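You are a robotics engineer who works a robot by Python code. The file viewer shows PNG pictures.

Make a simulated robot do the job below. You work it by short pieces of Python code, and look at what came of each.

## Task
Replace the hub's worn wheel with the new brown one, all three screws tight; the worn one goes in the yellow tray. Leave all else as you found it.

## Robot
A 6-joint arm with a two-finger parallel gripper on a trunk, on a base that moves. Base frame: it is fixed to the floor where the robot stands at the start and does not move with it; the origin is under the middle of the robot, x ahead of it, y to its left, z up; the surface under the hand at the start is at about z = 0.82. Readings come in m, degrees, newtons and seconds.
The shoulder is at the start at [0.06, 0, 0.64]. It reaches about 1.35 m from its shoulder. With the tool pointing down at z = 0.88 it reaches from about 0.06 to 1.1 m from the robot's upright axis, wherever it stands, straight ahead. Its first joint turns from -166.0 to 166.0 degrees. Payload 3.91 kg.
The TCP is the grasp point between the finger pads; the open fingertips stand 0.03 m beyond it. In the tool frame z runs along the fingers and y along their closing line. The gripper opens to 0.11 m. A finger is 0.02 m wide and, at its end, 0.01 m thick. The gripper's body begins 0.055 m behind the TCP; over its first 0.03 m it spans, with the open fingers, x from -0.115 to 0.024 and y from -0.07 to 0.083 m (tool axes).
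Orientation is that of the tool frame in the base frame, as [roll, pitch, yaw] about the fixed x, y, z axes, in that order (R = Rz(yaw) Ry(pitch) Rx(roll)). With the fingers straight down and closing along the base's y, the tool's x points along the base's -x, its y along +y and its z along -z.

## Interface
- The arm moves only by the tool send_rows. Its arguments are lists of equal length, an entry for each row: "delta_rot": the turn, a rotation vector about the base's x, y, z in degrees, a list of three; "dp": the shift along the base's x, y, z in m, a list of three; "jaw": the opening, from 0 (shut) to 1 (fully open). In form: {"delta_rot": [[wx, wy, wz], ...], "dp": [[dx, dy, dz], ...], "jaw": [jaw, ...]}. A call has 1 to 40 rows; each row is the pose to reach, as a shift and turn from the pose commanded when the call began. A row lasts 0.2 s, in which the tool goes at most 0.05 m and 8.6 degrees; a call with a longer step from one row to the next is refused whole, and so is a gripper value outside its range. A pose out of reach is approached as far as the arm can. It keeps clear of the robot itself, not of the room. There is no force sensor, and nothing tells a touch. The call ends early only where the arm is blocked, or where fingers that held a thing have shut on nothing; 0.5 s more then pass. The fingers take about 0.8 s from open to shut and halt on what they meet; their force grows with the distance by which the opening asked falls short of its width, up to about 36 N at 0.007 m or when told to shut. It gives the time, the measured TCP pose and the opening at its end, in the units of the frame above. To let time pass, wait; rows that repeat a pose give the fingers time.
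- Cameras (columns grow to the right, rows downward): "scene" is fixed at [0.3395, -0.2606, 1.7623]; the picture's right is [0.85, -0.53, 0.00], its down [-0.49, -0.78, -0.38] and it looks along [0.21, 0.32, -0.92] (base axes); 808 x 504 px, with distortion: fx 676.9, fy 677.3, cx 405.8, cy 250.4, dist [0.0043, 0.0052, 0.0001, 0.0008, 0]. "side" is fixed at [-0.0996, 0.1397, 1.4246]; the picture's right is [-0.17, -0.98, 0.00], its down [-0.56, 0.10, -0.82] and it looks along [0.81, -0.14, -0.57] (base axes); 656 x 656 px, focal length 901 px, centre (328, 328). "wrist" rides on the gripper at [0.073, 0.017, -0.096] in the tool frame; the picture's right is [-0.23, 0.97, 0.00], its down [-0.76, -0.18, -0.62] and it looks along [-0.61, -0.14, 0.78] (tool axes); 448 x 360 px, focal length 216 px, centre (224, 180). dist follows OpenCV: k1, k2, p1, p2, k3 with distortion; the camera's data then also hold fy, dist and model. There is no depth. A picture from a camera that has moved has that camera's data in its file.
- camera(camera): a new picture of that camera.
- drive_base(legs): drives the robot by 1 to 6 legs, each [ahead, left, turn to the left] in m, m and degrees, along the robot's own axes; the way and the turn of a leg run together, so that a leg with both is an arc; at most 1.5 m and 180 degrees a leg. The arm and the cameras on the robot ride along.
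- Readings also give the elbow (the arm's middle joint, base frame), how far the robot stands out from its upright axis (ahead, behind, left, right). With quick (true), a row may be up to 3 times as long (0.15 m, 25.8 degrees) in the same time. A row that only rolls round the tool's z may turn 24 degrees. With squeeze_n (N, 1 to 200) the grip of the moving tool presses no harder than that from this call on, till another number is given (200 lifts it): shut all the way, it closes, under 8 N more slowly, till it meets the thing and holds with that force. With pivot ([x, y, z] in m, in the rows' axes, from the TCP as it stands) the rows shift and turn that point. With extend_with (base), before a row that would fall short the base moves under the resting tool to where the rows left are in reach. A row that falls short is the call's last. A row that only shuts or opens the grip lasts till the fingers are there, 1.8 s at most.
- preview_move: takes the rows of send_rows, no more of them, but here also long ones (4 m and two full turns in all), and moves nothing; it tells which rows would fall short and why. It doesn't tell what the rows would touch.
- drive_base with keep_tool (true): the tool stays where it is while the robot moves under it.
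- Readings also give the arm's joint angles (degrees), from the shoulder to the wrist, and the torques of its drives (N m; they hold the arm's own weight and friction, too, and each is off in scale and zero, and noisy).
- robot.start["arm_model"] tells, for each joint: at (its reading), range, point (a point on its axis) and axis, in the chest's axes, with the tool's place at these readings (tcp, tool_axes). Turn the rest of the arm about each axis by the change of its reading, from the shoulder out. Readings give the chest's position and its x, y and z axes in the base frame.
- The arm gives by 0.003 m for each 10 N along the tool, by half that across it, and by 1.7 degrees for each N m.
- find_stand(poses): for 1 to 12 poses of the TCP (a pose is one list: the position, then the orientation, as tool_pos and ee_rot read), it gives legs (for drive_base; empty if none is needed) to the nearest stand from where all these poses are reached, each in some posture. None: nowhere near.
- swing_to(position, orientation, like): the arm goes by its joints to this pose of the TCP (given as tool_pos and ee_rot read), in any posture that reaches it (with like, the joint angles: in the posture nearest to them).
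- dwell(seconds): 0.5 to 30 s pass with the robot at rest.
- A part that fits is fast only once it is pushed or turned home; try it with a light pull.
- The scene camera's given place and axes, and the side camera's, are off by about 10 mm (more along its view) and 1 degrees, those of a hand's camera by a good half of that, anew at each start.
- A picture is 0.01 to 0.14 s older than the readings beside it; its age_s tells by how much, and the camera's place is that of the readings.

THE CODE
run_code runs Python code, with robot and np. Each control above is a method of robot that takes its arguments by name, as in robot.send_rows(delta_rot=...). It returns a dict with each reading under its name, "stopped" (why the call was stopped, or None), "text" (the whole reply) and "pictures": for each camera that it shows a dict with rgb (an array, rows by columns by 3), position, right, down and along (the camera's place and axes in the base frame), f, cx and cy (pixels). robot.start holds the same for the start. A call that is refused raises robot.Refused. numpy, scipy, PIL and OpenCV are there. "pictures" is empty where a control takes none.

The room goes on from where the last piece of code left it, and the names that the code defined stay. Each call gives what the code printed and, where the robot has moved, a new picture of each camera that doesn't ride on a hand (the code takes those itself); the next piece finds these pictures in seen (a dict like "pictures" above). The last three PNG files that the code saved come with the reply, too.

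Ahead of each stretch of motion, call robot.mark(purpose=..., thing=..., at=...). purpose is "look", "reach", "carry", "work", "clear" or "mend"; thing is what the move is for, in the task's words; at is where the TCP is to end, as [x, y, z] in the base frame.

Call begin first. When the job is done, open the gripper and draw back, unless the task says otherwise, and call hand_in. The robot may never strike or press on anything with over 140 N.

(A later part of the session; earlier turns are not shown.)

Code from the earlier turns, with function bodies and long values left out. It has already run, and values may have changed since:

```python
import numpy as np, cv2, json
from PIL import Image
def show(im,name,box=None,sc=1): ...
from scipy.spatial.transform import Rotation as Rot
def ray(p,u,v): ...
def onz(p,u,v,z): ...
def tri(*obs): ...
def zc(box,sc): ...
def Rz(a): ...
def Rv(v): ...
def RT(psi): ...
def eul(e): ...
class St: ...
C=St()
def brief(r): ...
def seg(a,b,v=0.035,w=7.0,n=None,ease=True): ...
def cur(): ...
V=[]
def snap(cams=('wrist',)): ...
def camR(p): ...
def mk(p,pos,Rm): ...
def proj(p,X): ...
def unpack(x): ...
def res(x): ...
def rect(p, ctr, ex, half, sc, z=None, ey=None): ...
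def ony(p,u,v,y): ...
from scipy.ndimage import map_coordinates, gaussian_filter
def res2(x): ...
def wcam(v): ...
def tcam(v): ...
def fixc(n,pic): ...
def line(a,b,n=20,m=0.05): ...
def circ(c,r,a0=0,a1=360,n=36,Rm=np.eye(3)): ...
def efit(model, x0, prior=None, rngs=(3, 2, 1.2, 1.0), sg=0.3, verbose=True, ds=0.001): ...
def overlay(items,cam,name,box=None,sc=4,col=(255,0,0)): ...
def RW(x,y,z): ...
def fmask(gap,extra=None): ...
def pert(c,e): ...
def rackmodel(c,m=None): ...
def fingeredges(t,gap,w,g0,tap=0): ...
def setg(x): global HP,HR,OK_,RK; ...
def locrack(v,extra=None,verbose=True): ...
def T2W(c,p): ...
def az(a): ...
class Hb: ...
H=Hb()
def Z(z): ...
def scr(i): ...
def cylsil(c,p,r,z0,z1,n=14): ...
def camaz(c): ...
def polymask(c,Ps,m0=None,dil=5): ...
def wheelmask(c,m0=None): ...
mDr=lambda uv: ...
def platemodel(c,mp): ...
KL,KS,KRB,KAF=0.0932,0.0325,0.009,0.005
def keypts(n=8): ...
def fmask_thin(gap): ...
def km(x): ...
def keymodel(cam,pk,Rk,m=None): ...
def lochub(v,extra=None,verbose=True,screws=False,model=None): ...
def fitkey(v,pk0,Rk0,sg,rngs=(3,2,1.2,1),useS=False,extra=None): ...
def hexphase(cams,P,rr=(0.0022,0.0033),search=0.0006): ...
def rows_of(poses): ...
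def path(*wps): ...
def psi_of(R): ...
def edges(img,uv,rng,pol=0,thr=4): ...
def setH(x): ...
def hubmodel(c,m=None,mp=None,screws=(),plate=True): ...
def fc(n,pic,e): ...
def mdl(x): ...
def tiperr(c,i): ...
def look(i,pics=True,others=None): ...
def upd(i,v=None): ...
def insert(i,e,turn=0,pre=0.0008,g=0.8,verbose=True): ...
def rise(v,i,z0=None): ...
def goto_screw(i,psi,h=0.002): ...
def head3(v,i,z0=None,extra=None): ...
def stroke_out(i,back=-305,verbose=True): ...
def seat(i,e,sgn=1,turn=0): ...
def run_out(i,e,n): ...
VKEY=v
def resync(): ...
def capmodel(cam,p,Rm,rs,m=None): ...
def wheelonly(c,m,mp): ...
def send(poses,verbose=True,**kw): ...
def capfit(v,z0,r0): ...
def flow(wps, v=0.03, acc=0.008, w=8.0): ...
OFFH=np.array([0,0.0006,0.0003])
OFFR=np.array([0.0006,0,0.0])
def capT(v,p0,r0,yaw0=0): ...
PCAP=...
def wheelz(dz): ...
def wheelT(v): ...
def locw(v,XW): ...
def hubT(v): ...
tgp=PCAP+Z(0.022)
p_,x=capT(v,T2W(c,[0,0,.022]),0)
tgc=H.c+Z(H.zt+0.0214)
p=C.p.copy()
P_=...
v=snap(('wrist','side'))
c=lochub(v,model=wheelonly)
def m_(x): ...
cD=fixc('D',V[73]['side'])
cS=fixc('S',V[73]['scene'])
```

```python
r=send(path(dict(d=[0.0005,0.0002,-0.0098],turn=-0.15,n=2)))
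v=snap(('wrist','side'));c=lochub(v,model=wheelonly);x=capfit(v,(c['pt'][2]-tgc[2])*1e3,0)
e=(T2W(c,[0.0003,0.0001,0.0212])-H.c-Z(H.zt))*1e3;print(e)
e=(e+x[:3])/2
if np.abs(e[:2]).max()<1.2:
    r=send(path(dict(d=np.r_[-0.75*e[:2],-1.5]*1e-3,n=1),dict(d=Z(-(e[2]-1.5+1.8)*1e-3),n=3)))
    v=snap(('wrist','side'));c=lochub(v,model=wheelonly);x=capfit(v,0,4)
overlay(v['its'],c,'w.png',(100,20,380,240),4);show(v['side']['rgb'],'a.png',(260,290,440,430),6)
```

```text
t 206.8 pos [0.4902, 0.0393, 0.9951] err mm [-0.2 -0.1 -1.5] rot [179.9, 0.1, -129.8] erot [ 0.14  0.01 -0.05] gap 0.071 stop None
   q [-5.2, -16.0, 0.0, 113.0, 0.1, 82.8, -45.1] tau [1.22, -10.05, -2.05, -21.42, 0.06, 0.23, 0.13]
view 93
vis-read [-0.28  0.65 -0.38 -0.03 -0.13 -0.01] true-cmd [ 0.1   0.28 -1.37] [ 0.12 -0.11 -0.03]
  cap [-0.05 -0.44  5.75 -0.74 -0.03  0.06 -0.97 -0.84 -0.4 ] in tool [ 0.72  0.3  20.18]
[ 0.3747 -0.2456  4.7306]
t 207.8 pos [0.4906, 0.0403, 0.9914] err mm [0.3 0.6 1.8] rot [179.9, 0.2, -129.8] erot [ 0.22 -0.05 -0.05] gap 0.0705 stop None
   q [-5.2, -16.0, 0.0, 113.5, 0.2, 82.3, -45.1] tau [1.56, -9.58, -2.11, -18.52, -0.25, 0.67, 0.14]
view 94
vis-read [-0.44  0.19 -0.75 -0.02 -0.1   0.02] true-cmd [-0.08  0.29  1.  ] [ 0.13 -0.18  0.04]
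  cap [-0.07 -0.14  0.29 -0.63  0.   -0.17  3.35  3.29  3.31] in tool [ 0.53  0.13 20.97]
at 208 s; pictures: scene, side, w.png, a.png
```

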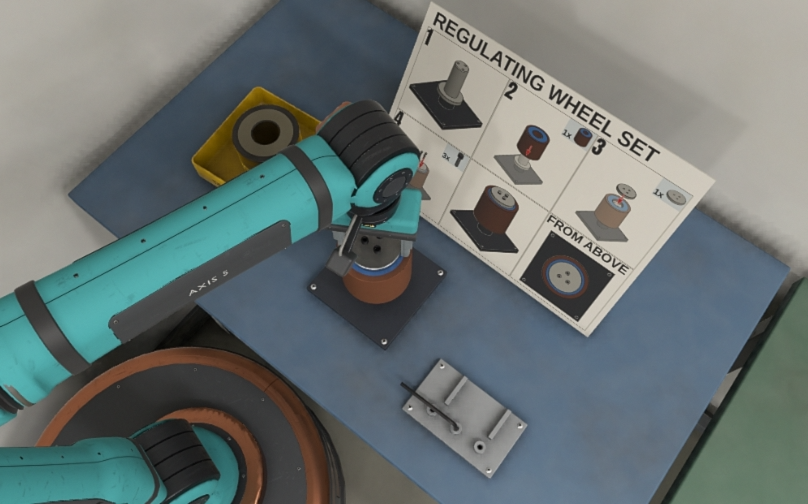

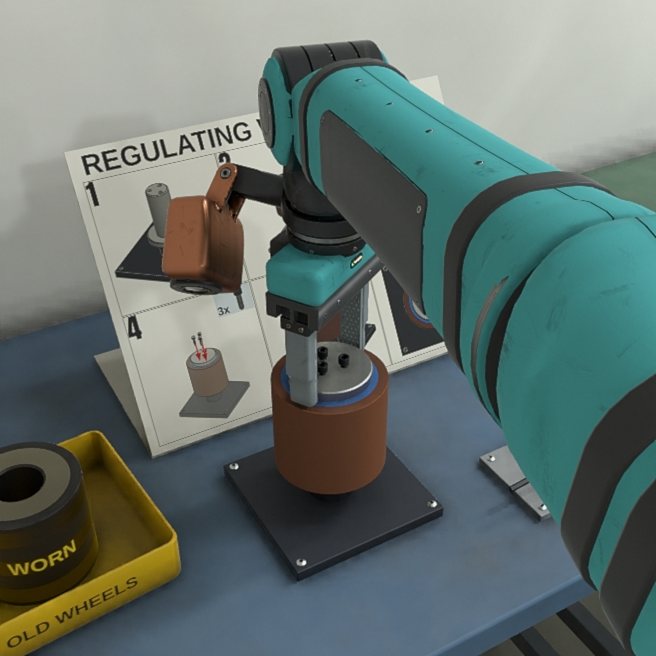

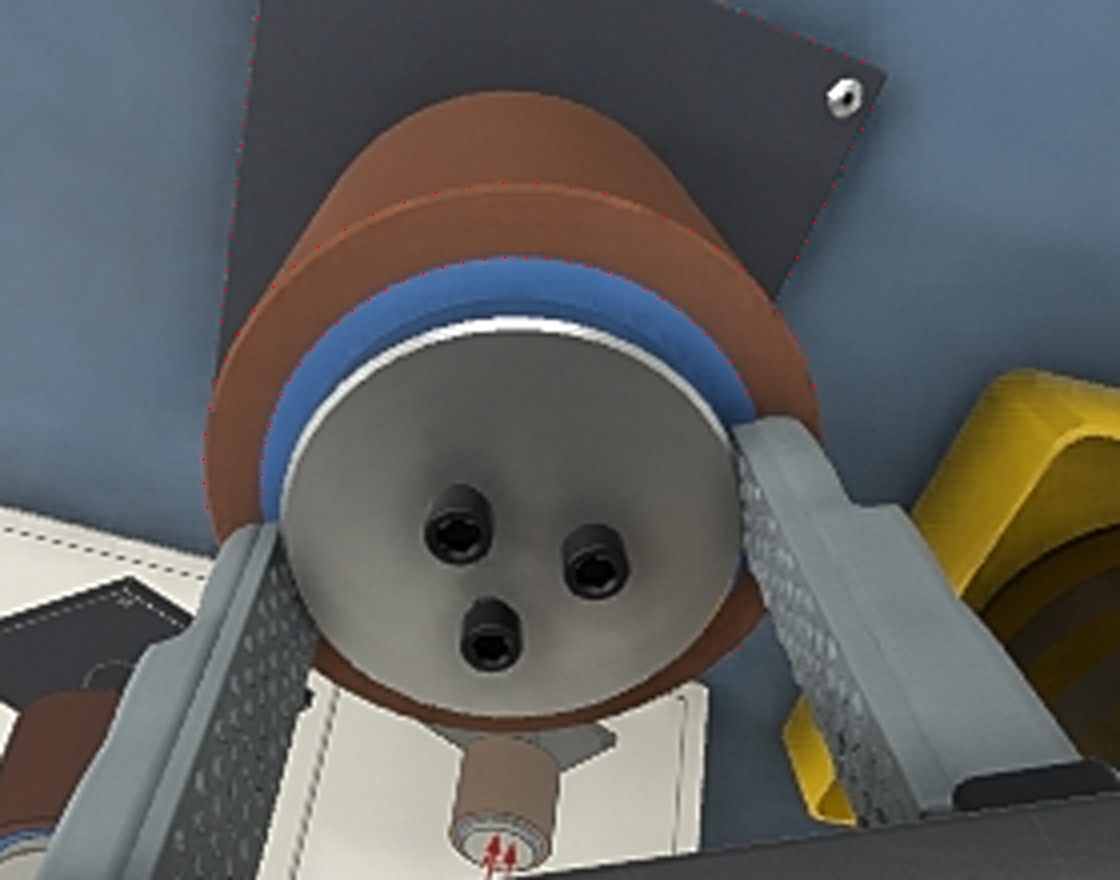

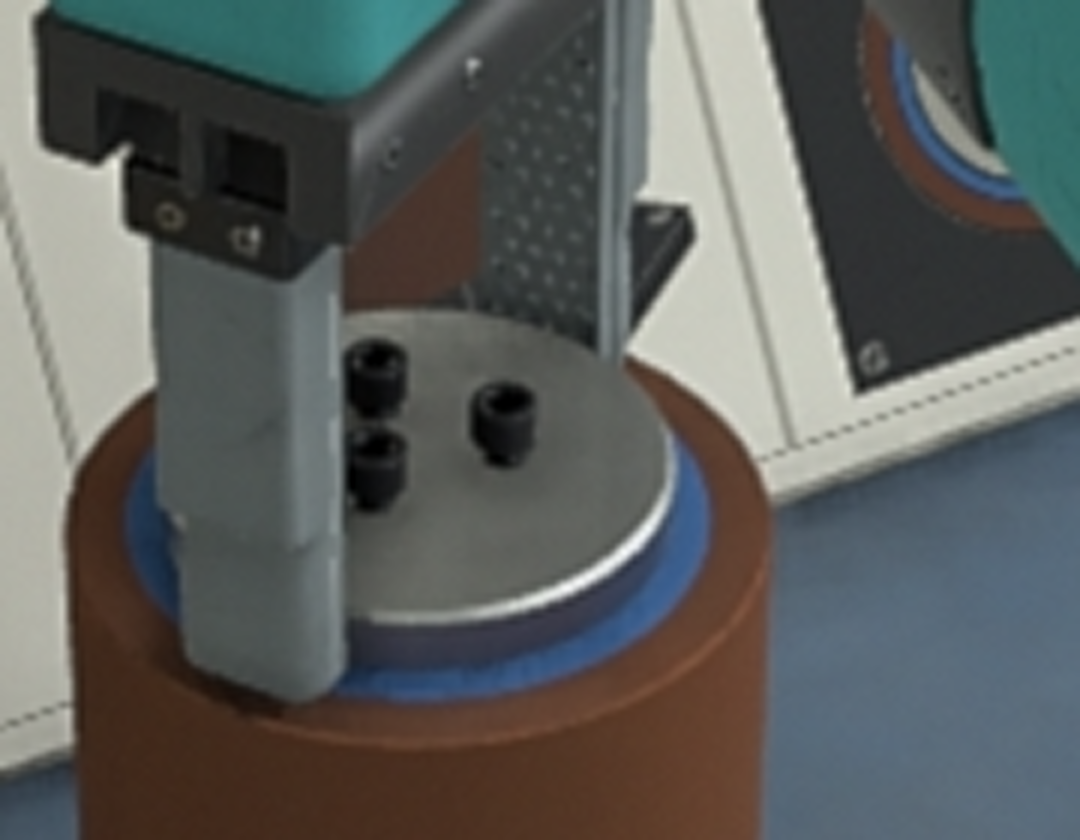

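```python
robot.mark(purpose='clear',thing='cap',at=list(C.p+Z(0.03)))
r=send(path(dict(d=Z(0.001),j=0.78,n=1),dict(d=Z(0.03),n=2)))
v=snap(('wrist','side','scene'));c=lochub(v,model=wheelonly);x=capfit(v,0,4)
print([head3(v,k) for k in range(3)])
show(v['wrist']['rgb'],'w.png',(150,50,310,190),7)
# hex angles from all pictures since the screws came loose
def hexfit(items):
    zs=[]
    for c,P in items:
        g=c['rgb'].astype(float).mean(2);th=np.radians(np.arange(0,360,5))
        def m_(x): return [(c,circ(P+np.r_[x[:2],0]*1e-3,H.rh,camaz2+100,camaz2+265,20),0),(c,circ(P+np.r_[x[:2],0]*1e-3,0.0028,n=36),0)]
        d=c['position']-P;camaz2=np.degrees(np.arctan2(d[1],d[0]))
        Q=P+np.r_[efit(m_,[0,0],verbose=False,rngs=(1.2,0.8)),0]*1e-3
        def samp(r):
            uv=proj(c,Q+r*np.c_[np.cos(th),np.sin(th),0*th]);return np.minimum(map_coordinates(g,[uv[:,1],uv[:,0]],order=3),40)
        z=-sum((samp(r)*np.exp(6j*th)).mean() for r in np.linspace(.0024,.0032,6))/6;zs.append(z)
    print([(round(np.degrees(np.angle(z))/6%60),round(abs(z),1)) for z in zs]);return np.degrees(np.angle(np.sum(zs)))/6%60
HEX=[]
for k in range(3):
    it=[(V[i]['c'],T2W(V[i]['c'],[0.0003,0.0001,0.0215])+H.rs*az(H.ph+120*k)+Z(0.0057)) for i in(91,92,93)]+[(V[i]['c'],scr(k)+Z(H.zt+0.0099)) for i in(94,95)]
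    HEX.append(hexfit(it))
print(HEX)
cD=fixc('D',V[82]['side']);cS=fixc('S',V[82]['scene']);cw=VKEY['c'];mw=fmask(VKEY['gap'])
def m_(x):
    Rk=RT(110)@Rv(x[3:6]);pk=RW(0,0,32.5)+RT(110)@x[:3]*1e-3
    return sum([keymodel(cm,pk,Rk,polymask(cm,[np.r_[circ(RW(0,0,14.2),.0035),circ(RW(0,0,-1),.004)]],mm,dil=1)) for cm,mm in((cD,None),(cS,None),(cw,mw))],[])
def pri(x):
    Rk=Rv(x[3:6]);mid=x[:3]+Rk[:,2]*26;return np.r_[mid[:2]/0.2,x[2]/1.0]
x=efit(m_,[-1,0,0,0,3,0],pri);print(x.round(2),efit.sd.round(2));XK=x.copy()
overlay(m_(x),cD,'a.png',(490,420,630,520),8);overlay(m_(x),cw,'b.png',(190,100,280,230),8);
```

```text
t 208.9 pos [0.4902, 0.0387, 1.0177] err mm [-0.1 -1.  -2.9] rot [179.9, 0.1, -129.8] erot [ 0.14  0.01 -0.05] gap 0.0856 stop None
   q [-5.1, -16.0, 0.0, 110.6, 0.2, 85.3, -45.1] tau [0.69, -8.62, -1.85, -19.03, -0.13, 0.25, 0.19]
view 95
vis-read [-0.56  1.2  -0.08 -0.01 -0.07  0.04] true-cmd [-0.33  0.08 -1.65] [ 0.09 -0.14  0.02]
  cap [-0.04 -0.12  0.28 -0.67 -0.1  -0.11  3.3   3.59  3.37] in tool [ 0.24  0.07 49.33]
[array([-0.1 , -0.  ,  3.59]), array([-0.31,  0.01,  4.04]), array([-0.21,  0.08,  3.87])]
[(52, np.float64(2.0)), (55, np.float64(2.3)), (59, np.float64(2.0)), (60, np.float64(2.7)), (51, np.float64(1.6))]
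[(55, np.float64(1.0)), (56, np.float64(1.7)), (57, np.float64(2.0)), (60, np.float64(2.3)), (58, np.float64(2.0))]
[(58, np.float64(2.2)), (57, np.float64(1.5)), (1, np.float64(1.0)), (53, np.float64(2.1)), (59, np.float64(2.4))]
[np.float64(55.79083247090909), np.float64(57.6891546186352), np.float64(57.18513239748823)]
n 239 med px 0.121
[-2.65  0.1  -1.01  0.17  6.09  0.01] [0.13 0.07 0.18 0.39 0.18 0.07]
at 209 s; pictures: scene, side, w.png, a.png, b.png
```

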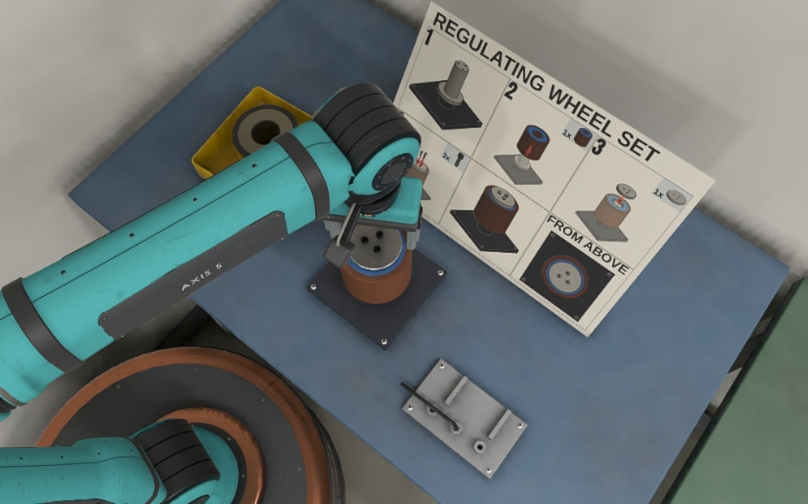

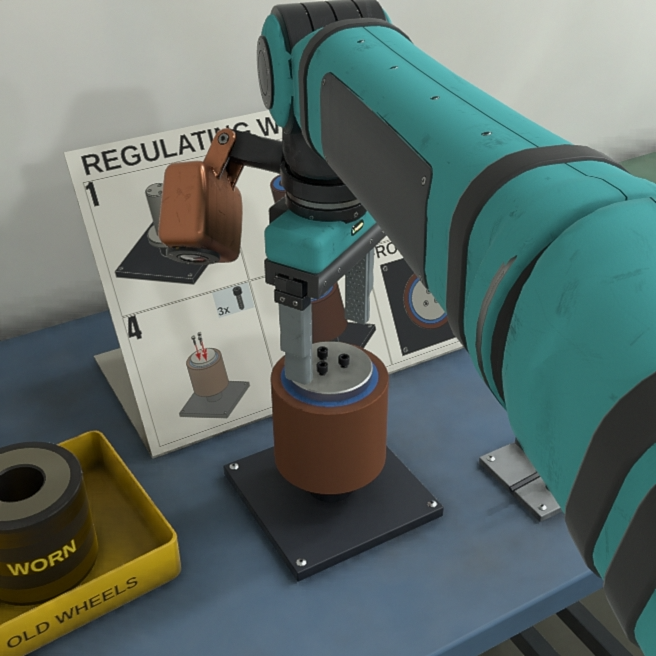

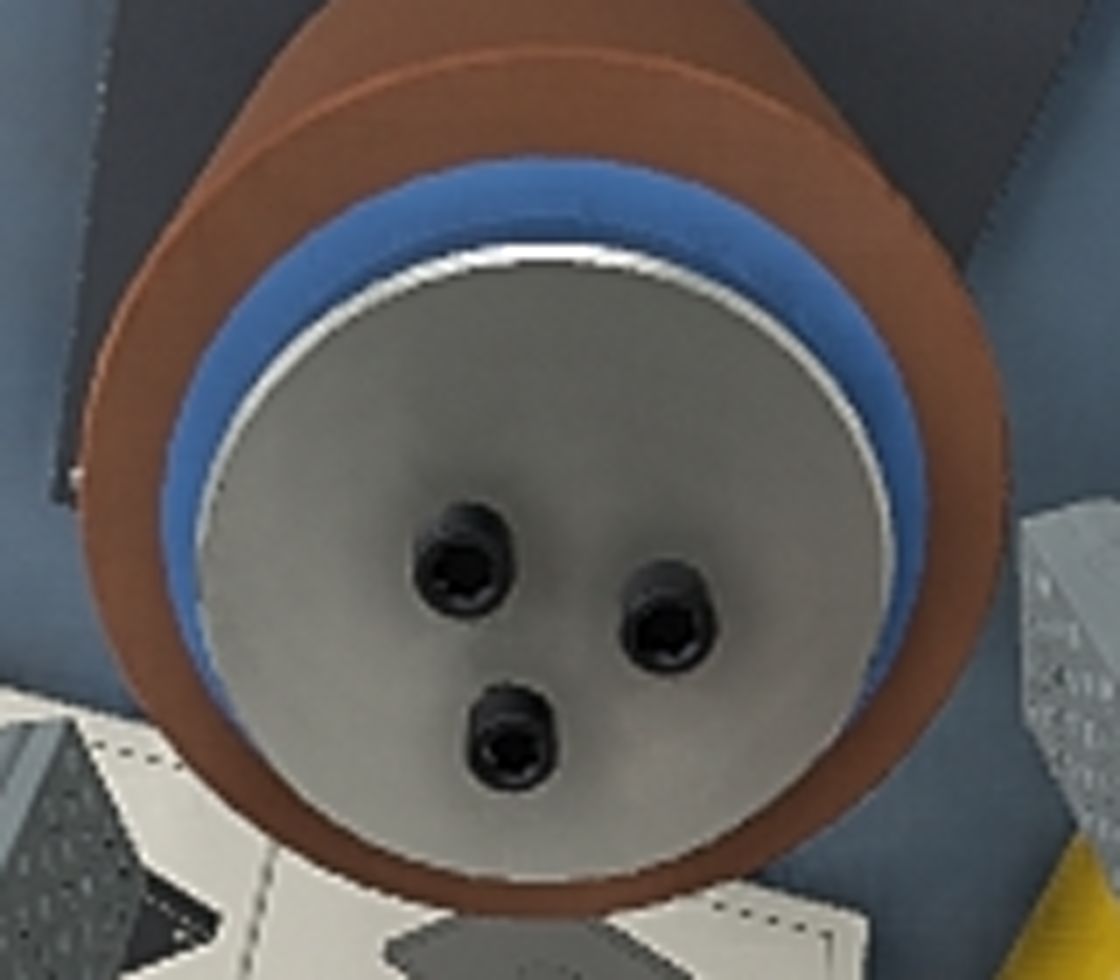

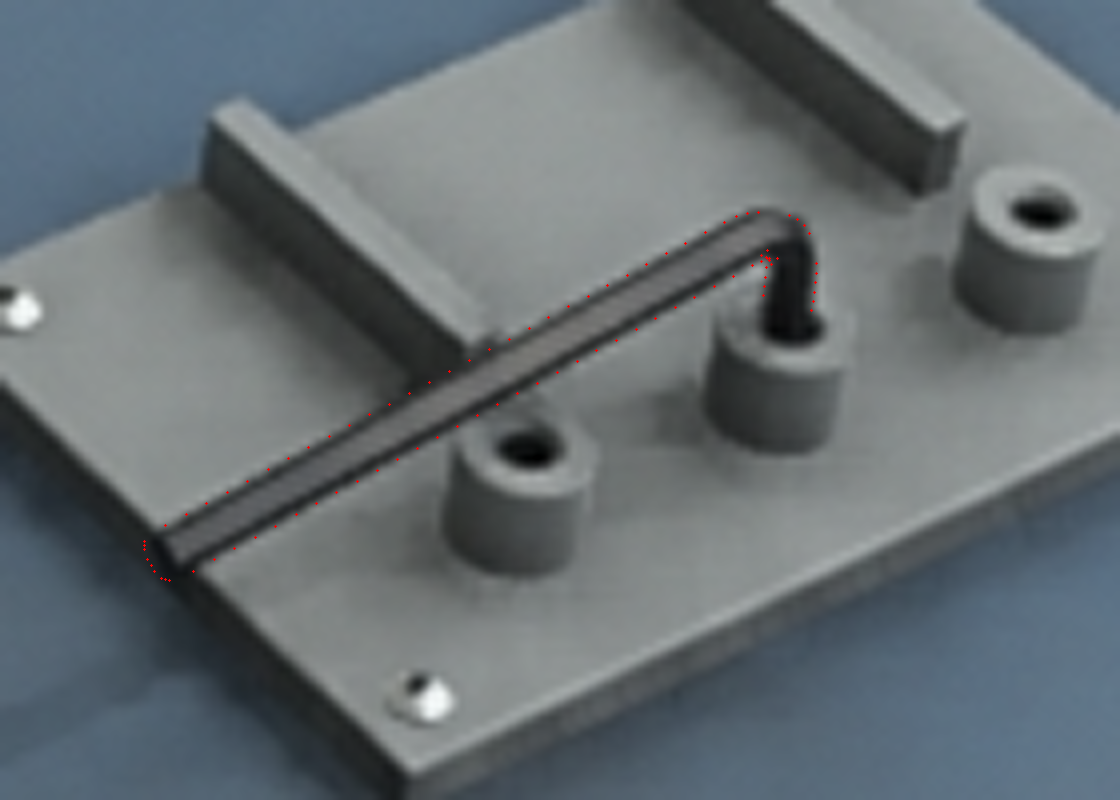

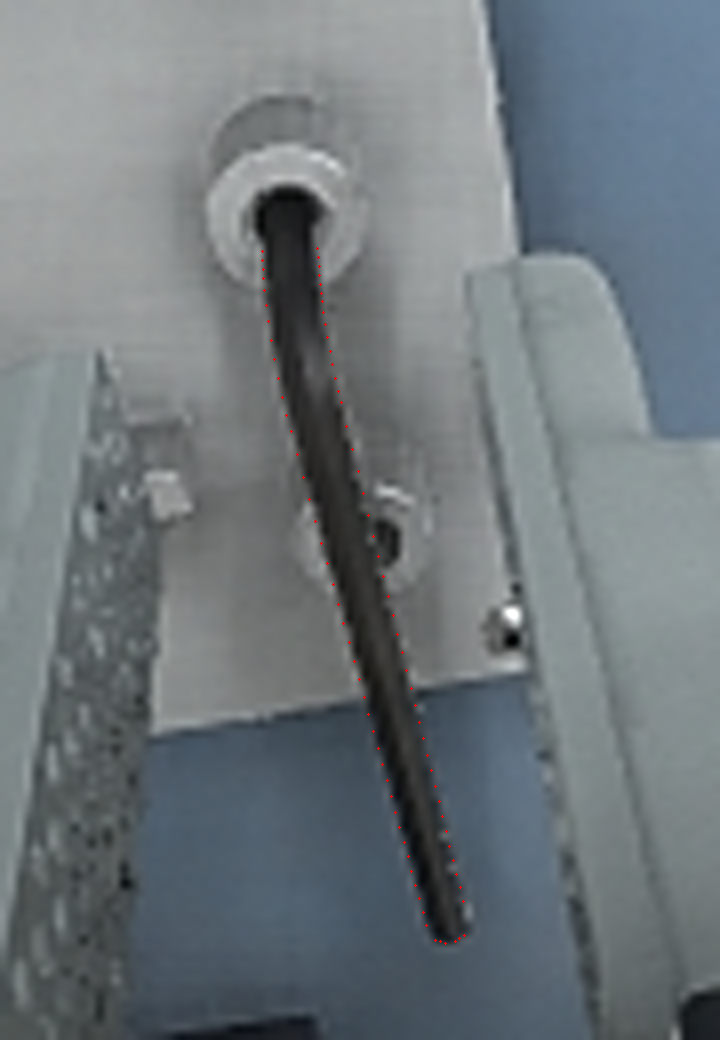

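```python
RkW=RT(110)@Rv([0,XK[4],0]);pkW=RW(0,0,32.5)+RT(110)@XK[:3]*1e-3
tgk=pkW-RkW[:,2]*0.0177
robot.mark(purpose='reach',thing='hex key',at=list(tgk))
OFFR=np.array([0.0008,-0.0002,-0.001])
hov=tgk-RkW[:,2]*0.02-OFFR
P_=flow([([0.485,-0.03,1.025],62,0.6),([0.474,-0.14,1.0],88,0.35),(hov-RkW[:,2]*0.035,108,0.18),(hov,110,0.18)],v=0.04,acc=0.015,w=7.5)
n=len(P_);P_=[(p,R@Rv([0,XK[4]*min(1,(i+1)/(n-1)),0]),j) for i,(p,R,j) in enumerate(P_)]
r=send(P_)
v=snap();c=locrack(v);print('key corner in tool',((pkW-c['pt'])@c['Rt']*1e3).round(2),Rot.from_matrix(c['Rt'].T@RkW).as_rotvec(degrees=True))
overlay(rackmodel(c)+keymodel(c,pkW,RkW),c,'w.png',(160,50,290,230),6);
```

```text
t 211.9 pos [0.4679, -0.1958, 0.8982] err mm [ 1.7  0.8 -0.7] rot [-180.0, -5.8, -70.1] erot [ 0.27  0.1  -0.1 ] gap 0.0193 stop None
   q [24.0, -14.2, 0.0, 122.0, -4.5, 67.9, -132.3] tau [0.77, -10.36, -1.89, -18.75, -0.14, 0.27, 0.03]
view 96
n 174 med px 0.125
vis-read [-0.3379 -1.174  -0.8589 -0.0941  0.0425 -0.0294] true-cmd [ 1.2103 -0.8594 -1.2576] [ 0.1217 -0.0149 -0.1377]
key corner in tool [-0.66  0.19 37.36] [-0.0407  0.1093 -0.1428]
at 212 s; pictures: scene, side, w.png
```

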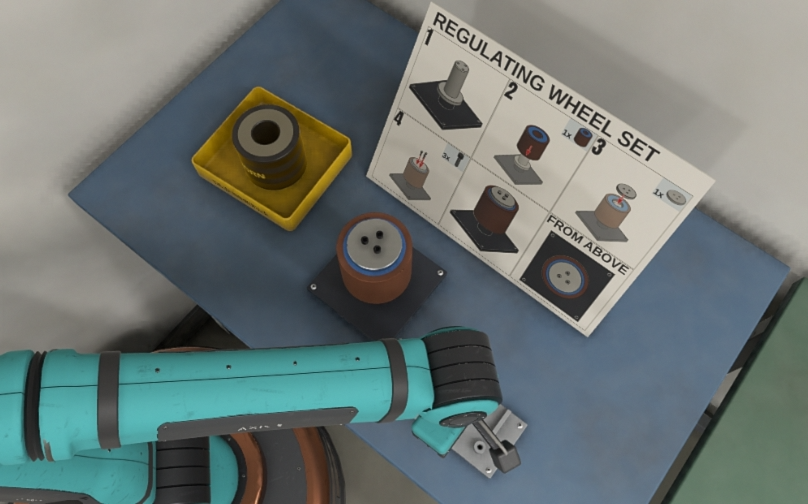

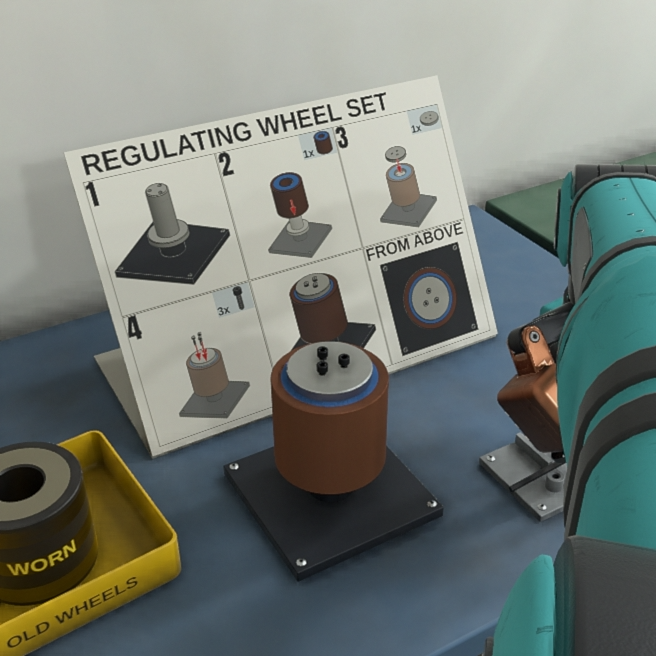

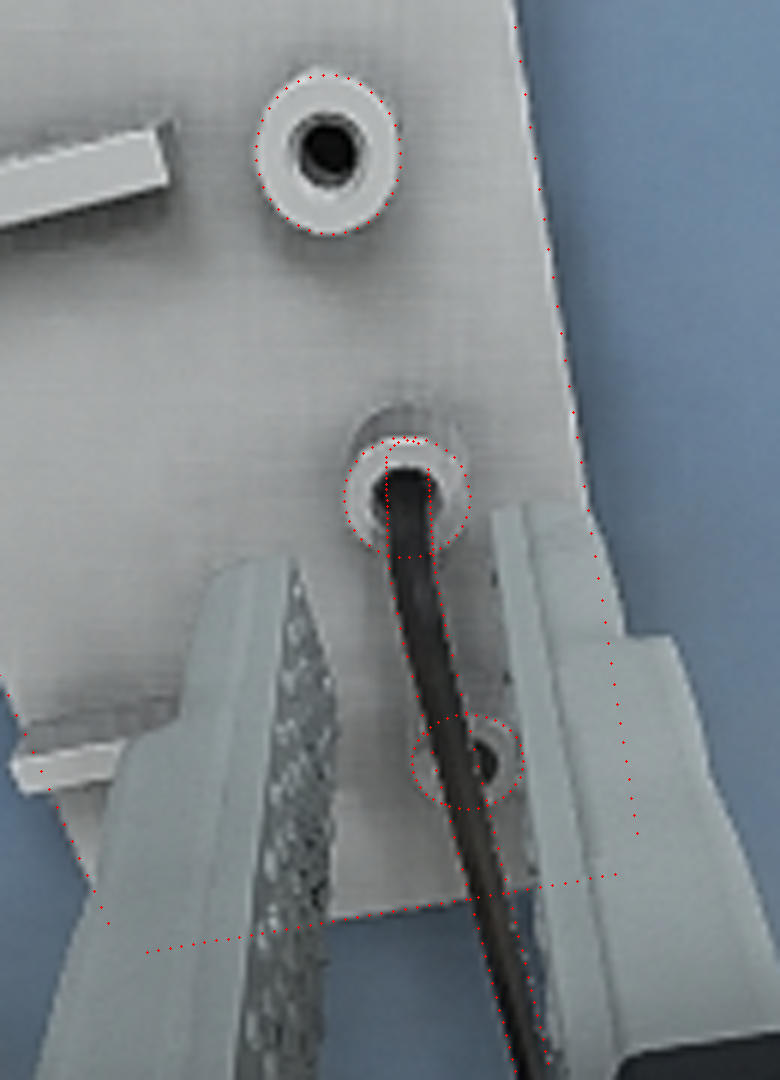

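```python
r=send(path(dict(d=C.R@np.array([-0.0008,0.00015,0.0197]),j=0.11,n=2),dict(n=1),dict(j=0,n=1)))
v=snap();c=locrack(v);PK=(pkW-c['pt'])@c['Rt'];RKEY=c['Rt'].T@RkW;print('key corner in tool',(PK*1e3).round(2),Rot.from_matrix(RKEY).as_rotvec(degrees=True))
PK[1]=-0.00015;RKEY=Rv([0,Rot.from_matrix(RKEY).as_rotvec(degrees=True)[1],0]);TIP=PK+RKEY[:,2]*KS
RISE=[0.0039]*3
tg=scr(0)+Z(H.zt+H.hh+RISE[0])-RT(175)@TIP
robot.mark(purpose='carry',thing='hex key to the first screw',at=list(tg))
r=send(path(dict(d=-C.R[:,2]*0.02,n=3)))
v=snap();c=locrack(v)
Image.fromarray(np.hstack([overlay(keymodel(tcam(V[k]),PK,RKEY,lambda uv:uv[:,1]<142),V[k]['wrist'],None,(210,120,246,160),18) for k in(55,len(V)-1)])).save('a.png')
OFFH=np.array([0.0003,0.0003,-0.001])
p=C.p.copy()
r=send(flow([(p+[0,0.004,0.045],116,0),([0.475,-0.13,1.01],138,0),([0.488,-0.04,1.045],158,0),([0.499,0.025,1.048],172,0),(tg-OFFH+Z(0.006),175,0)],v=0.04,acc=0.015,w=7.5))
e=look(0);v=V[-1]
pk,Rk=fitkey(v,PK,RKEY,[.7,.1,.7,.3,1,.3])
print([head3(v,k) for k in range(3)])
```

```text
t 213.5 pos [0.4663, -0.1979, 0.8793] err mm [-0.2 -0.   0.1] rot [-180.0, -5.8, -70.1] erot [ 0.27  0.1  -0.1 ] gap 0.0043 stop None
   q [24.1, -13.6, 0.0, 123.6, -4.6, 65.8, -132.2] tau [1.34, -11.29, -1.93, -17.97, -0.31, 0.49, 0.12]
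view 97
n 129 med px 0.119
vis-read [ 0.0102 -0.7676 -0.484  -0.1155  0.0261 -0.0717] true-cmd [ 0.7818 -0.7352 -1.1053] [ 0.1025  0.0344 -0.1515]
key corner in tool [ 0.35 -0.36 17.84] [ 0.0134  0.108  -0.1509]
t 214.5 pos [0.465, -0.1961, 0.896] err mm [-0.8 -0.2 -3.1] rot [179.9, -5.8, -70.1] erot [ 0.24  0.19 -0.11] gap 0.0043 stop None
   q [24.0, -14.3, 0.0, 122.1, -4.6, 68.0, -132.3] tau [0.16, -9.93, -1.88, -19.43, -0.29, 0.46, 0.2]
view 98
n 154 med px 0.127
vis-read [-0.0141 -0.8402  0.2188 -0.1829  0.0106 -0.0613] true-cmd [-0.0095 -1.0203 -1.7501] [ 0.0108  0.1032 -0.2002]
t 217.4 pos [0.5003, 0.0446, 1.0343] err mm [-0.2  1.  -2.2] rot [-179.8, 0.1, -5.3] erot [ 0.21  0.08 -0.3 ] gap 0.0043 stop None
   q [-5.7, -15.1, 0.0, 108.2, 0.2, 86.8, -169.0] tau [1.23, -9.33, -1.77, -18.79, -0.13, 0.43, 0.09]
view 99
vis-read [-0.3   0.26  1.01 -0.02 -0.08 -0.04] true-cmd [-1.26  1.5  -0.93] [ 0.21 -0.   -0.31]
   TIP ERR [-1.56  1.38  6.07] psi 174.7
n 67 med px 0.216
corner [ 1.37 -0.23 18.82] rot [-0.01 -0.8   0.29] tip [ 0.92 -0.23 51.31] sd [0.21 0.08 0.27 0.21 0.17 0.08]
[array([-0.14, -0.  ,  3.94]), array([ 1.98, -0.25,  2.5 ]), array([-0.23,  0.11,  4.08])]
at 217 s; pictures: scene, side, a.png, w.png
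```

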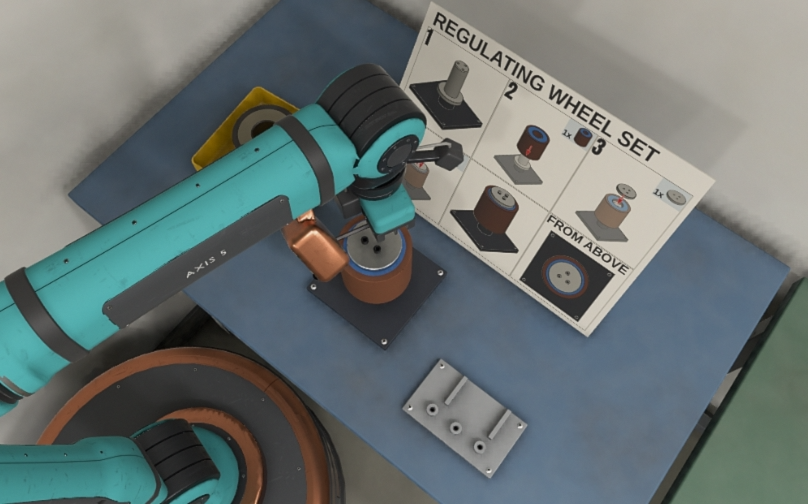

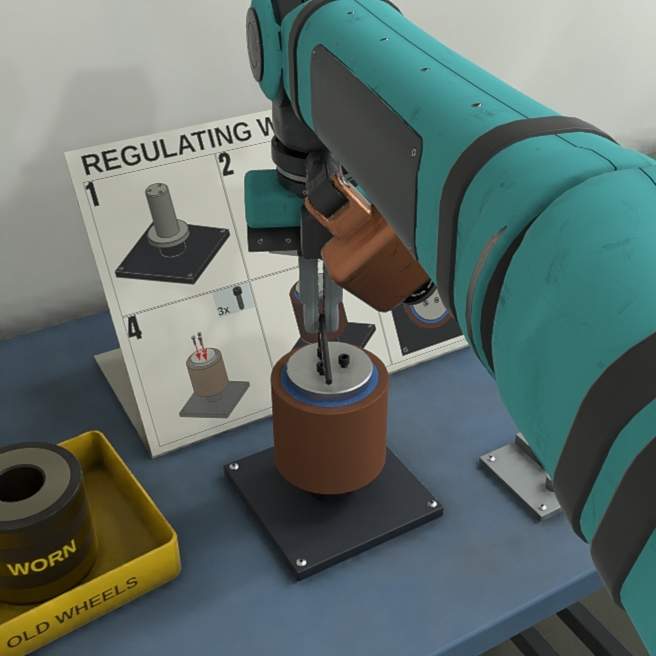

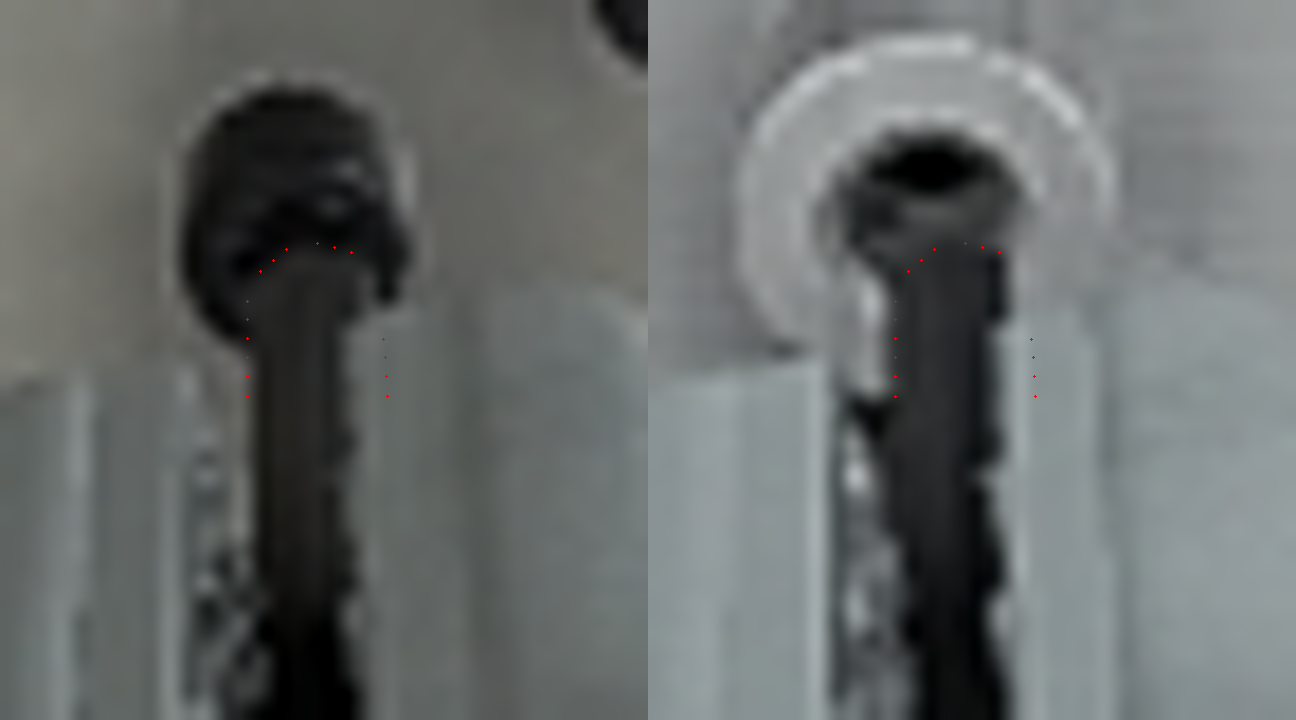

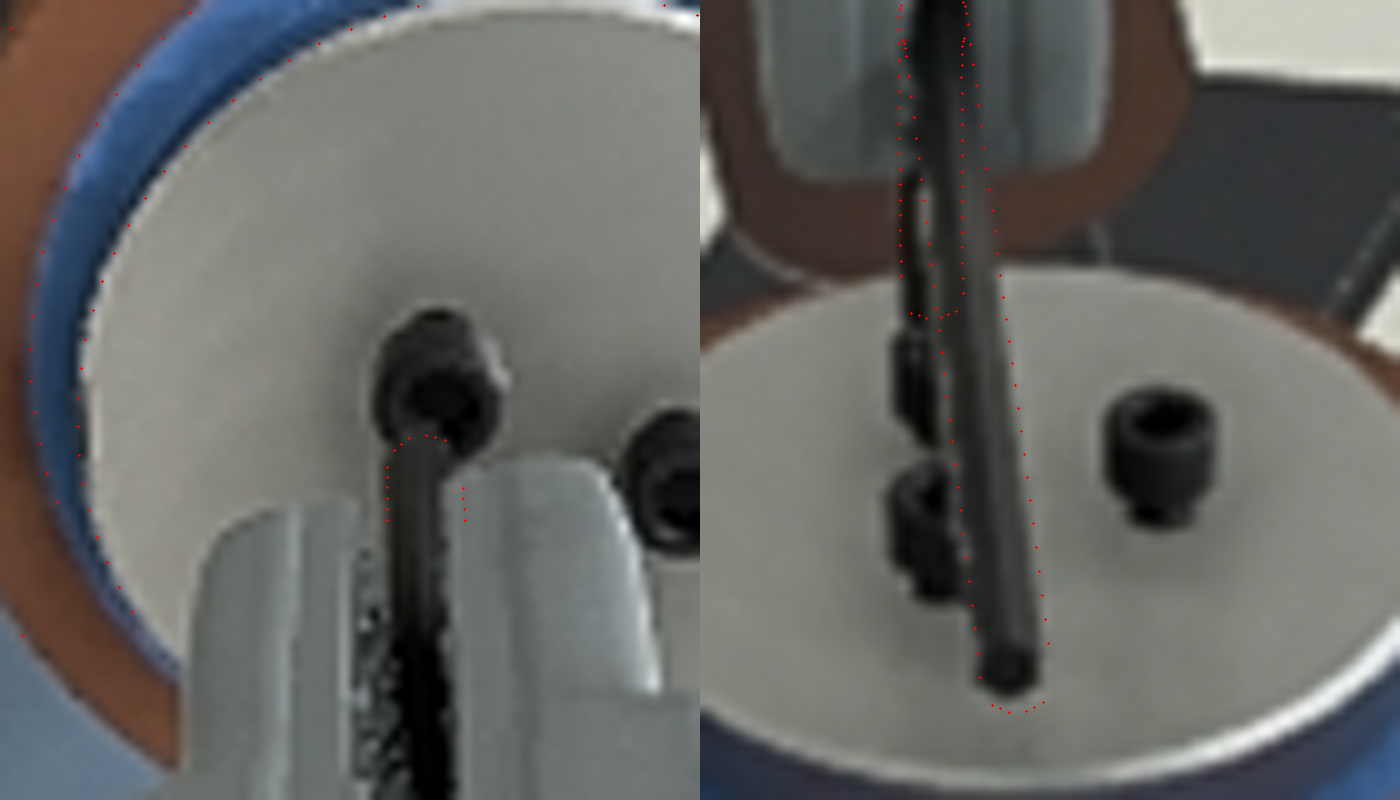

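```python
PK=np.array([0.0012,-0.0002,0.0182]);RKEY=Rv([0,-0.6,0]);TIP=PK+RKEY[:,2]*KS;print(TIP)
e=tiperr(V[-1]['c'],0)+[0.14,0,0];print(e)
r=send(path(dict(d=np.r_[-0.85*e[:2],-(e[2]-1.8)]*1e-3,n=1)))
e=look(0)+[0.14,0,0]
robot.mark(purpose='work',thing='first screw',at=list(C.p+Z(-0.009)))
e=insert(0,e,pre=0.0003)
```

```text
[ 0.0009 -0.0002  0.0507]
[-0.9682  1.3909  5.7187]
t 217.9 pos [0.5005, 0.0425, 1.032] err mm [-0.8  0.1 -0.6] rot [-179.7, 0.1, -5.4] erot [ 0.31  0.07 -0.4 ] gap 0.0043 stop None
   q [-5.4, -15.0, 0.0, 108.5, 0.3, 86.4, -169.3] tau [0.41, -10.39, -2.0, -18.98, -0.27, 0.42, 0.2]
view 100
vis-read [ 0.53 -0.13  0.11 -0.07 -0.08 -0.05] true-cmd [-1.1   0.32 -0.36] [ 0.27 -0.05 -0.39]
   TIP ERR [-0.08 -0.92  2.37] psi 174.6
t 218.7 pos [0.5008, 0.043, 1.0264] err mm [-0.5 -0.1 -0.6] rot [-179.9, 0.2, -5.4] erot [ 0.12  0.19 -0.4 ] gap 0.0043 stop None
   q [-5.6, -14.9, 0.0, 108.9, 0.1, 86.0, -169.0] tau [0.15, -8.06, -1.97, -16.74, 0.3, 0.27, 0.12]
view 101
vis-read [ 0.22 -0.16  0.88 -0.06 -0.02 -0.02] true-cmd [-0.46  0.42  0.25] [ 0.08  0.03 -0.41]
   TIP ERR [ 0.44 -0.25 -2.7 ] psi 174.6
at 219 s; pictures: scene, side, w.png
```

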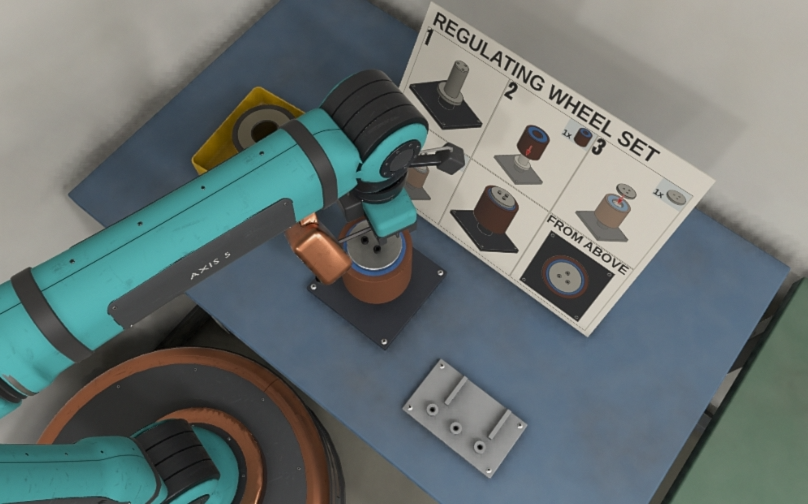

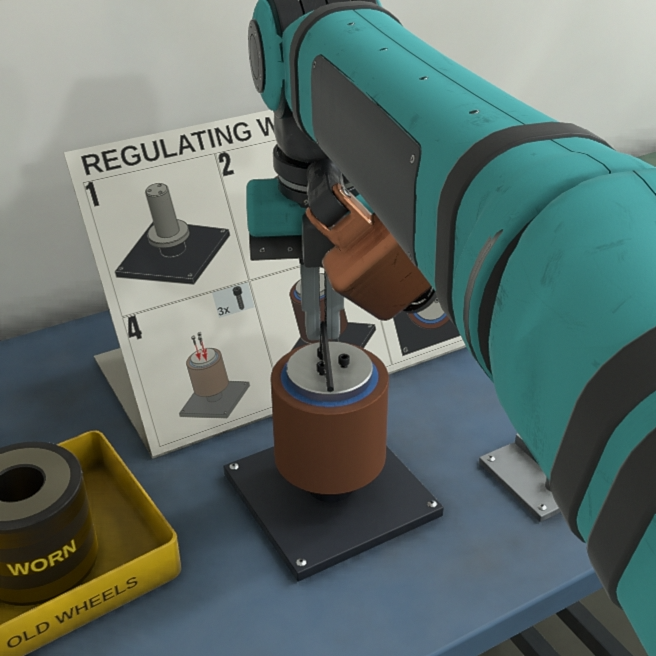

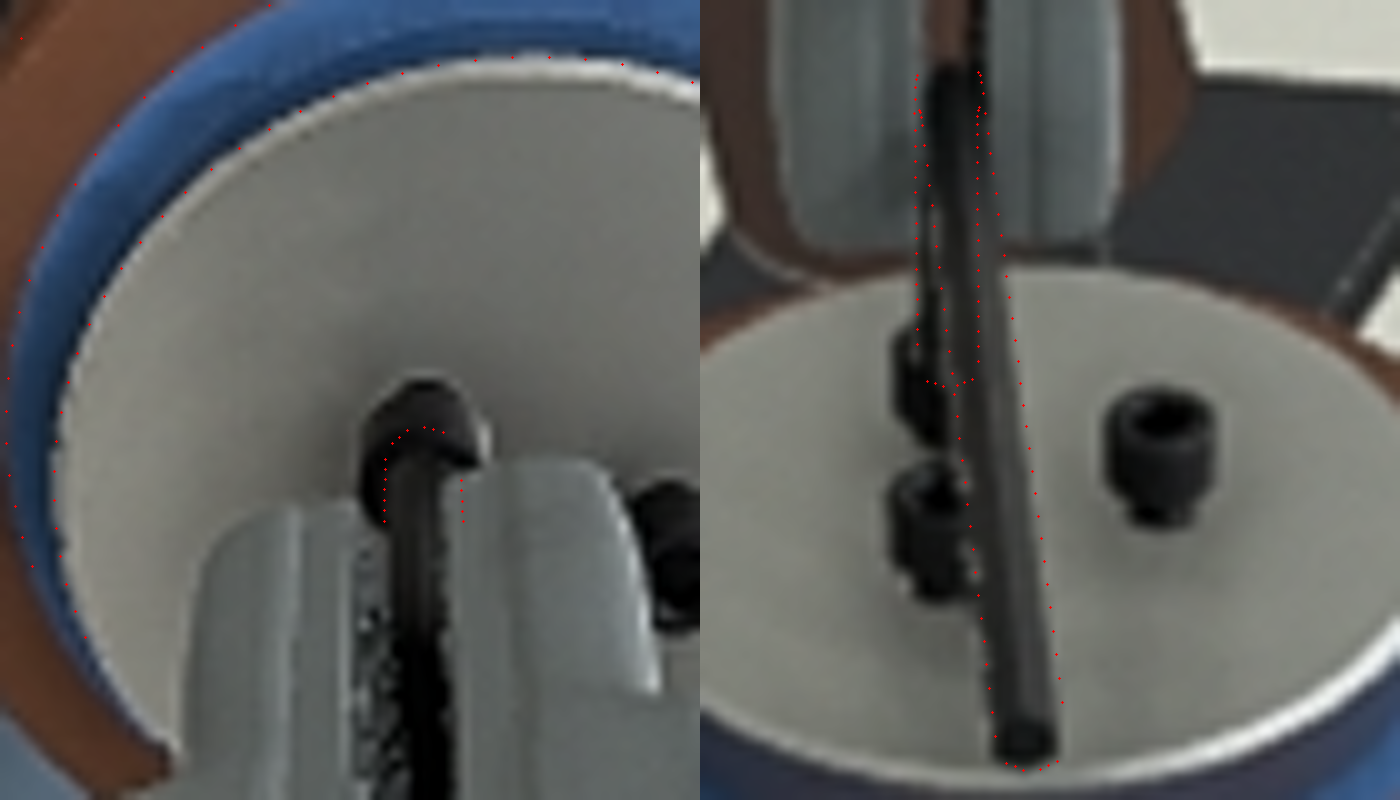

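```python
def helix(turn,dz,w=8.4,dxy=(0,0)):
    n=int(np.ceil(abs(turn)/w));tip=C.p+C.R@TIP;out=[]
    for i in range(1,n+1):
        R=Rz(turn*i/n)@C.R;out.append((tip+np.r_[dxy,dz*i/n]-R@TIP,R,C.j))
    return out
r=send(helix(-120,-0.0008,dxy=(-0.0003,0.0002)))
e=look(0);print(rise(V[-1],0),head3(V[-1],0))
pk,Rk=fitkey(V[-1],PK,RKEY,[.7,.1,.7,.3,1,.3])
```

```text
t 222.2 pos [0.501, 0.0437, 1.0257] err mm [-1.2 -0.6 -0.5] rot [179.9, -0.4, -124.9] erot [-0.27  0.31  0.1 ] gap 0.0043 stop None
   q [-5.8, -14.7, 0.0, 108.8, -0.2, 86.1, -49.3] tau [0.19, -6.11, -2.07, -16.82, 0.14, -0.47, 0.08]
view 102
vis-read [-0.16  1.39  0.47 -0.03 -0.15  0.06] true-cmd [-1.07  0.3   0.45] [-0.3   0.06  0.12]
   TIP ERR [-0.5  -0.5  -3.29] psi 55.1
[3.5  0.11] [-0.39  0.14  3.78]
n 62 med px 0.14
corner [ 0.51 -0.16 17.75] rot [-0.37  0.13 -0.06] tip [ 0.58  0.05 50.25] sd [0.24 0.1  0.22 0.32 0.27 0.23]
at 222 s; pictures: scene, side, w.png
```

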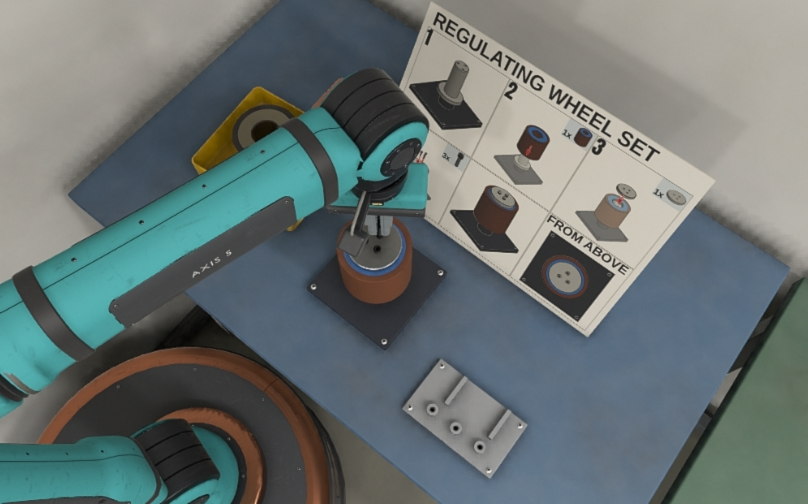

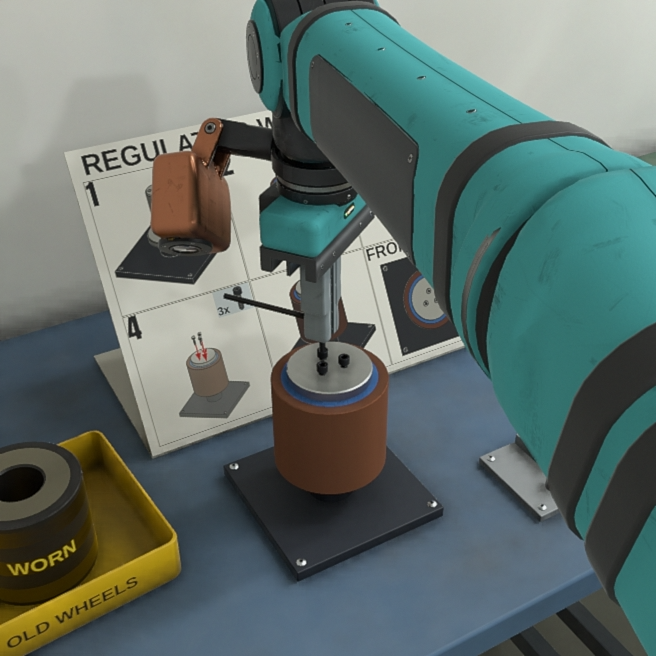

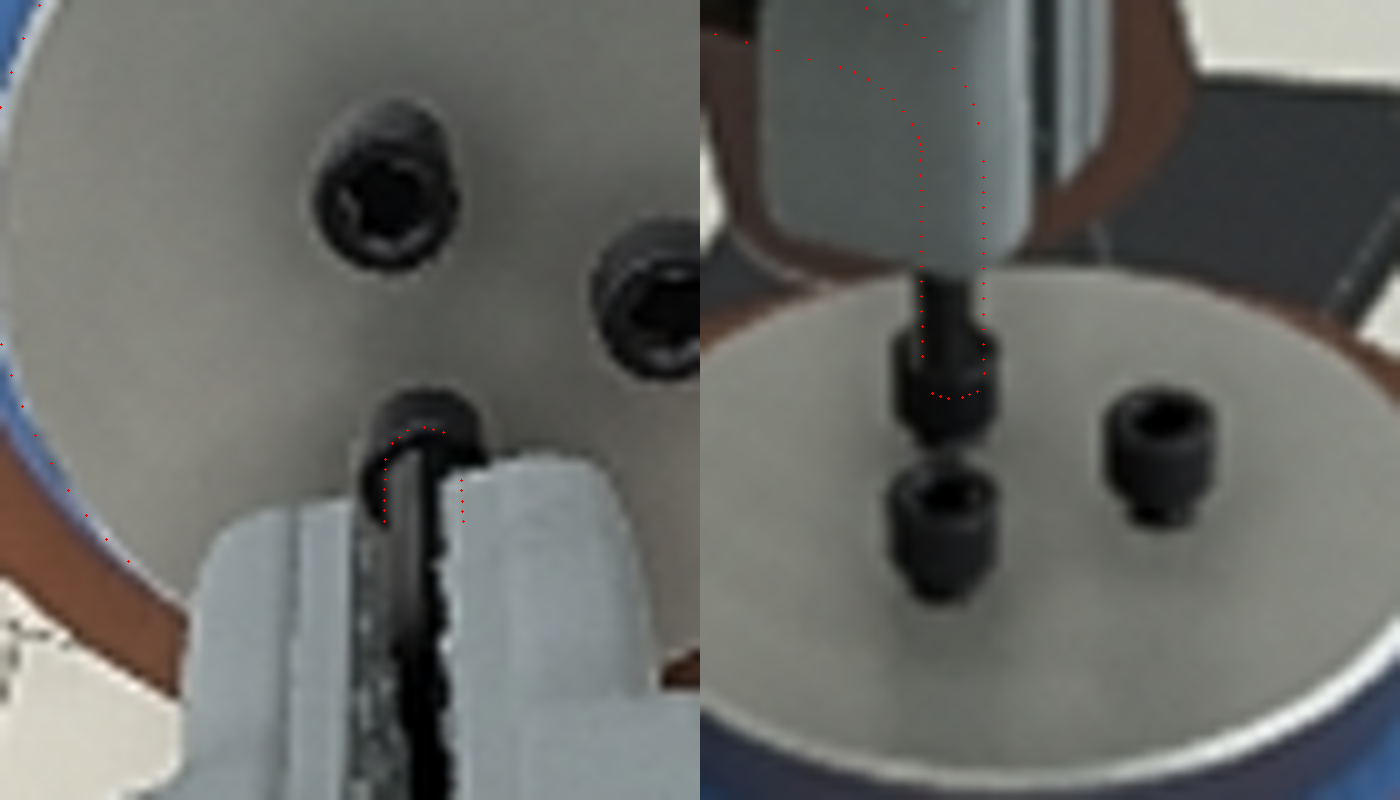

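```python
PK=np.array([0.00042,-0.00015,0.0179]);RKEY=Rv([0,-0.1,0]);TIP=PK+RKEY[:,2]*KS
upd.d=-0.0007
def stroke_in(i,to=-133,back=305,verbose=True):
    t=to-psi_of(C.R)
    w=[dict(turn=t),dict(d=[0,0,0.003],n=1),dict(d=[0,0,0.003],n=1)]+([dict(turn=back)] if back else [])
    r=send(path(*w),verbose)
    r0=RISE[i];e=look(i);x=upd(i);x3=head3(V[-1],i);e=tiperr(V[-1]['c'],i);print('   RISE',x,x3,'gain',round((RISE[i]-r0)*1e3,2))
    return e,(RISE[i]-r0)*1e3,r
e,g,r=stroke_in(0)
```

```text
t 227.5 pos [0.5022, 0.046, 1.0312] err mm [ 0.   1.7 -1. ] rot [-179.9, 0.2, -8.6] erot [ 0.13  0.18 -0.6 ] gap 0.0043 stop None
   q [-5.7, -14.7, 0.0, 108.3, 0.1, 86.5, -165.7] tau [1.16, -10.64, -1.98, -19.03, -0.08, 0.47, 0.17]
view 103
vis-read [-0.49 -0.98  0.31 -0.07 -0.08 -0.03] true-cmd [ 0.18  0.99 -0.81] [ 0.09  0.08 -0.65]
   TIP ERR [1.44 1.44 1.75] psi 171.4
   RISE [3.   0.16] [-0.22  0.17  3.15] gain -0.9
at 228 s; pictures: scene, side, w.png
```

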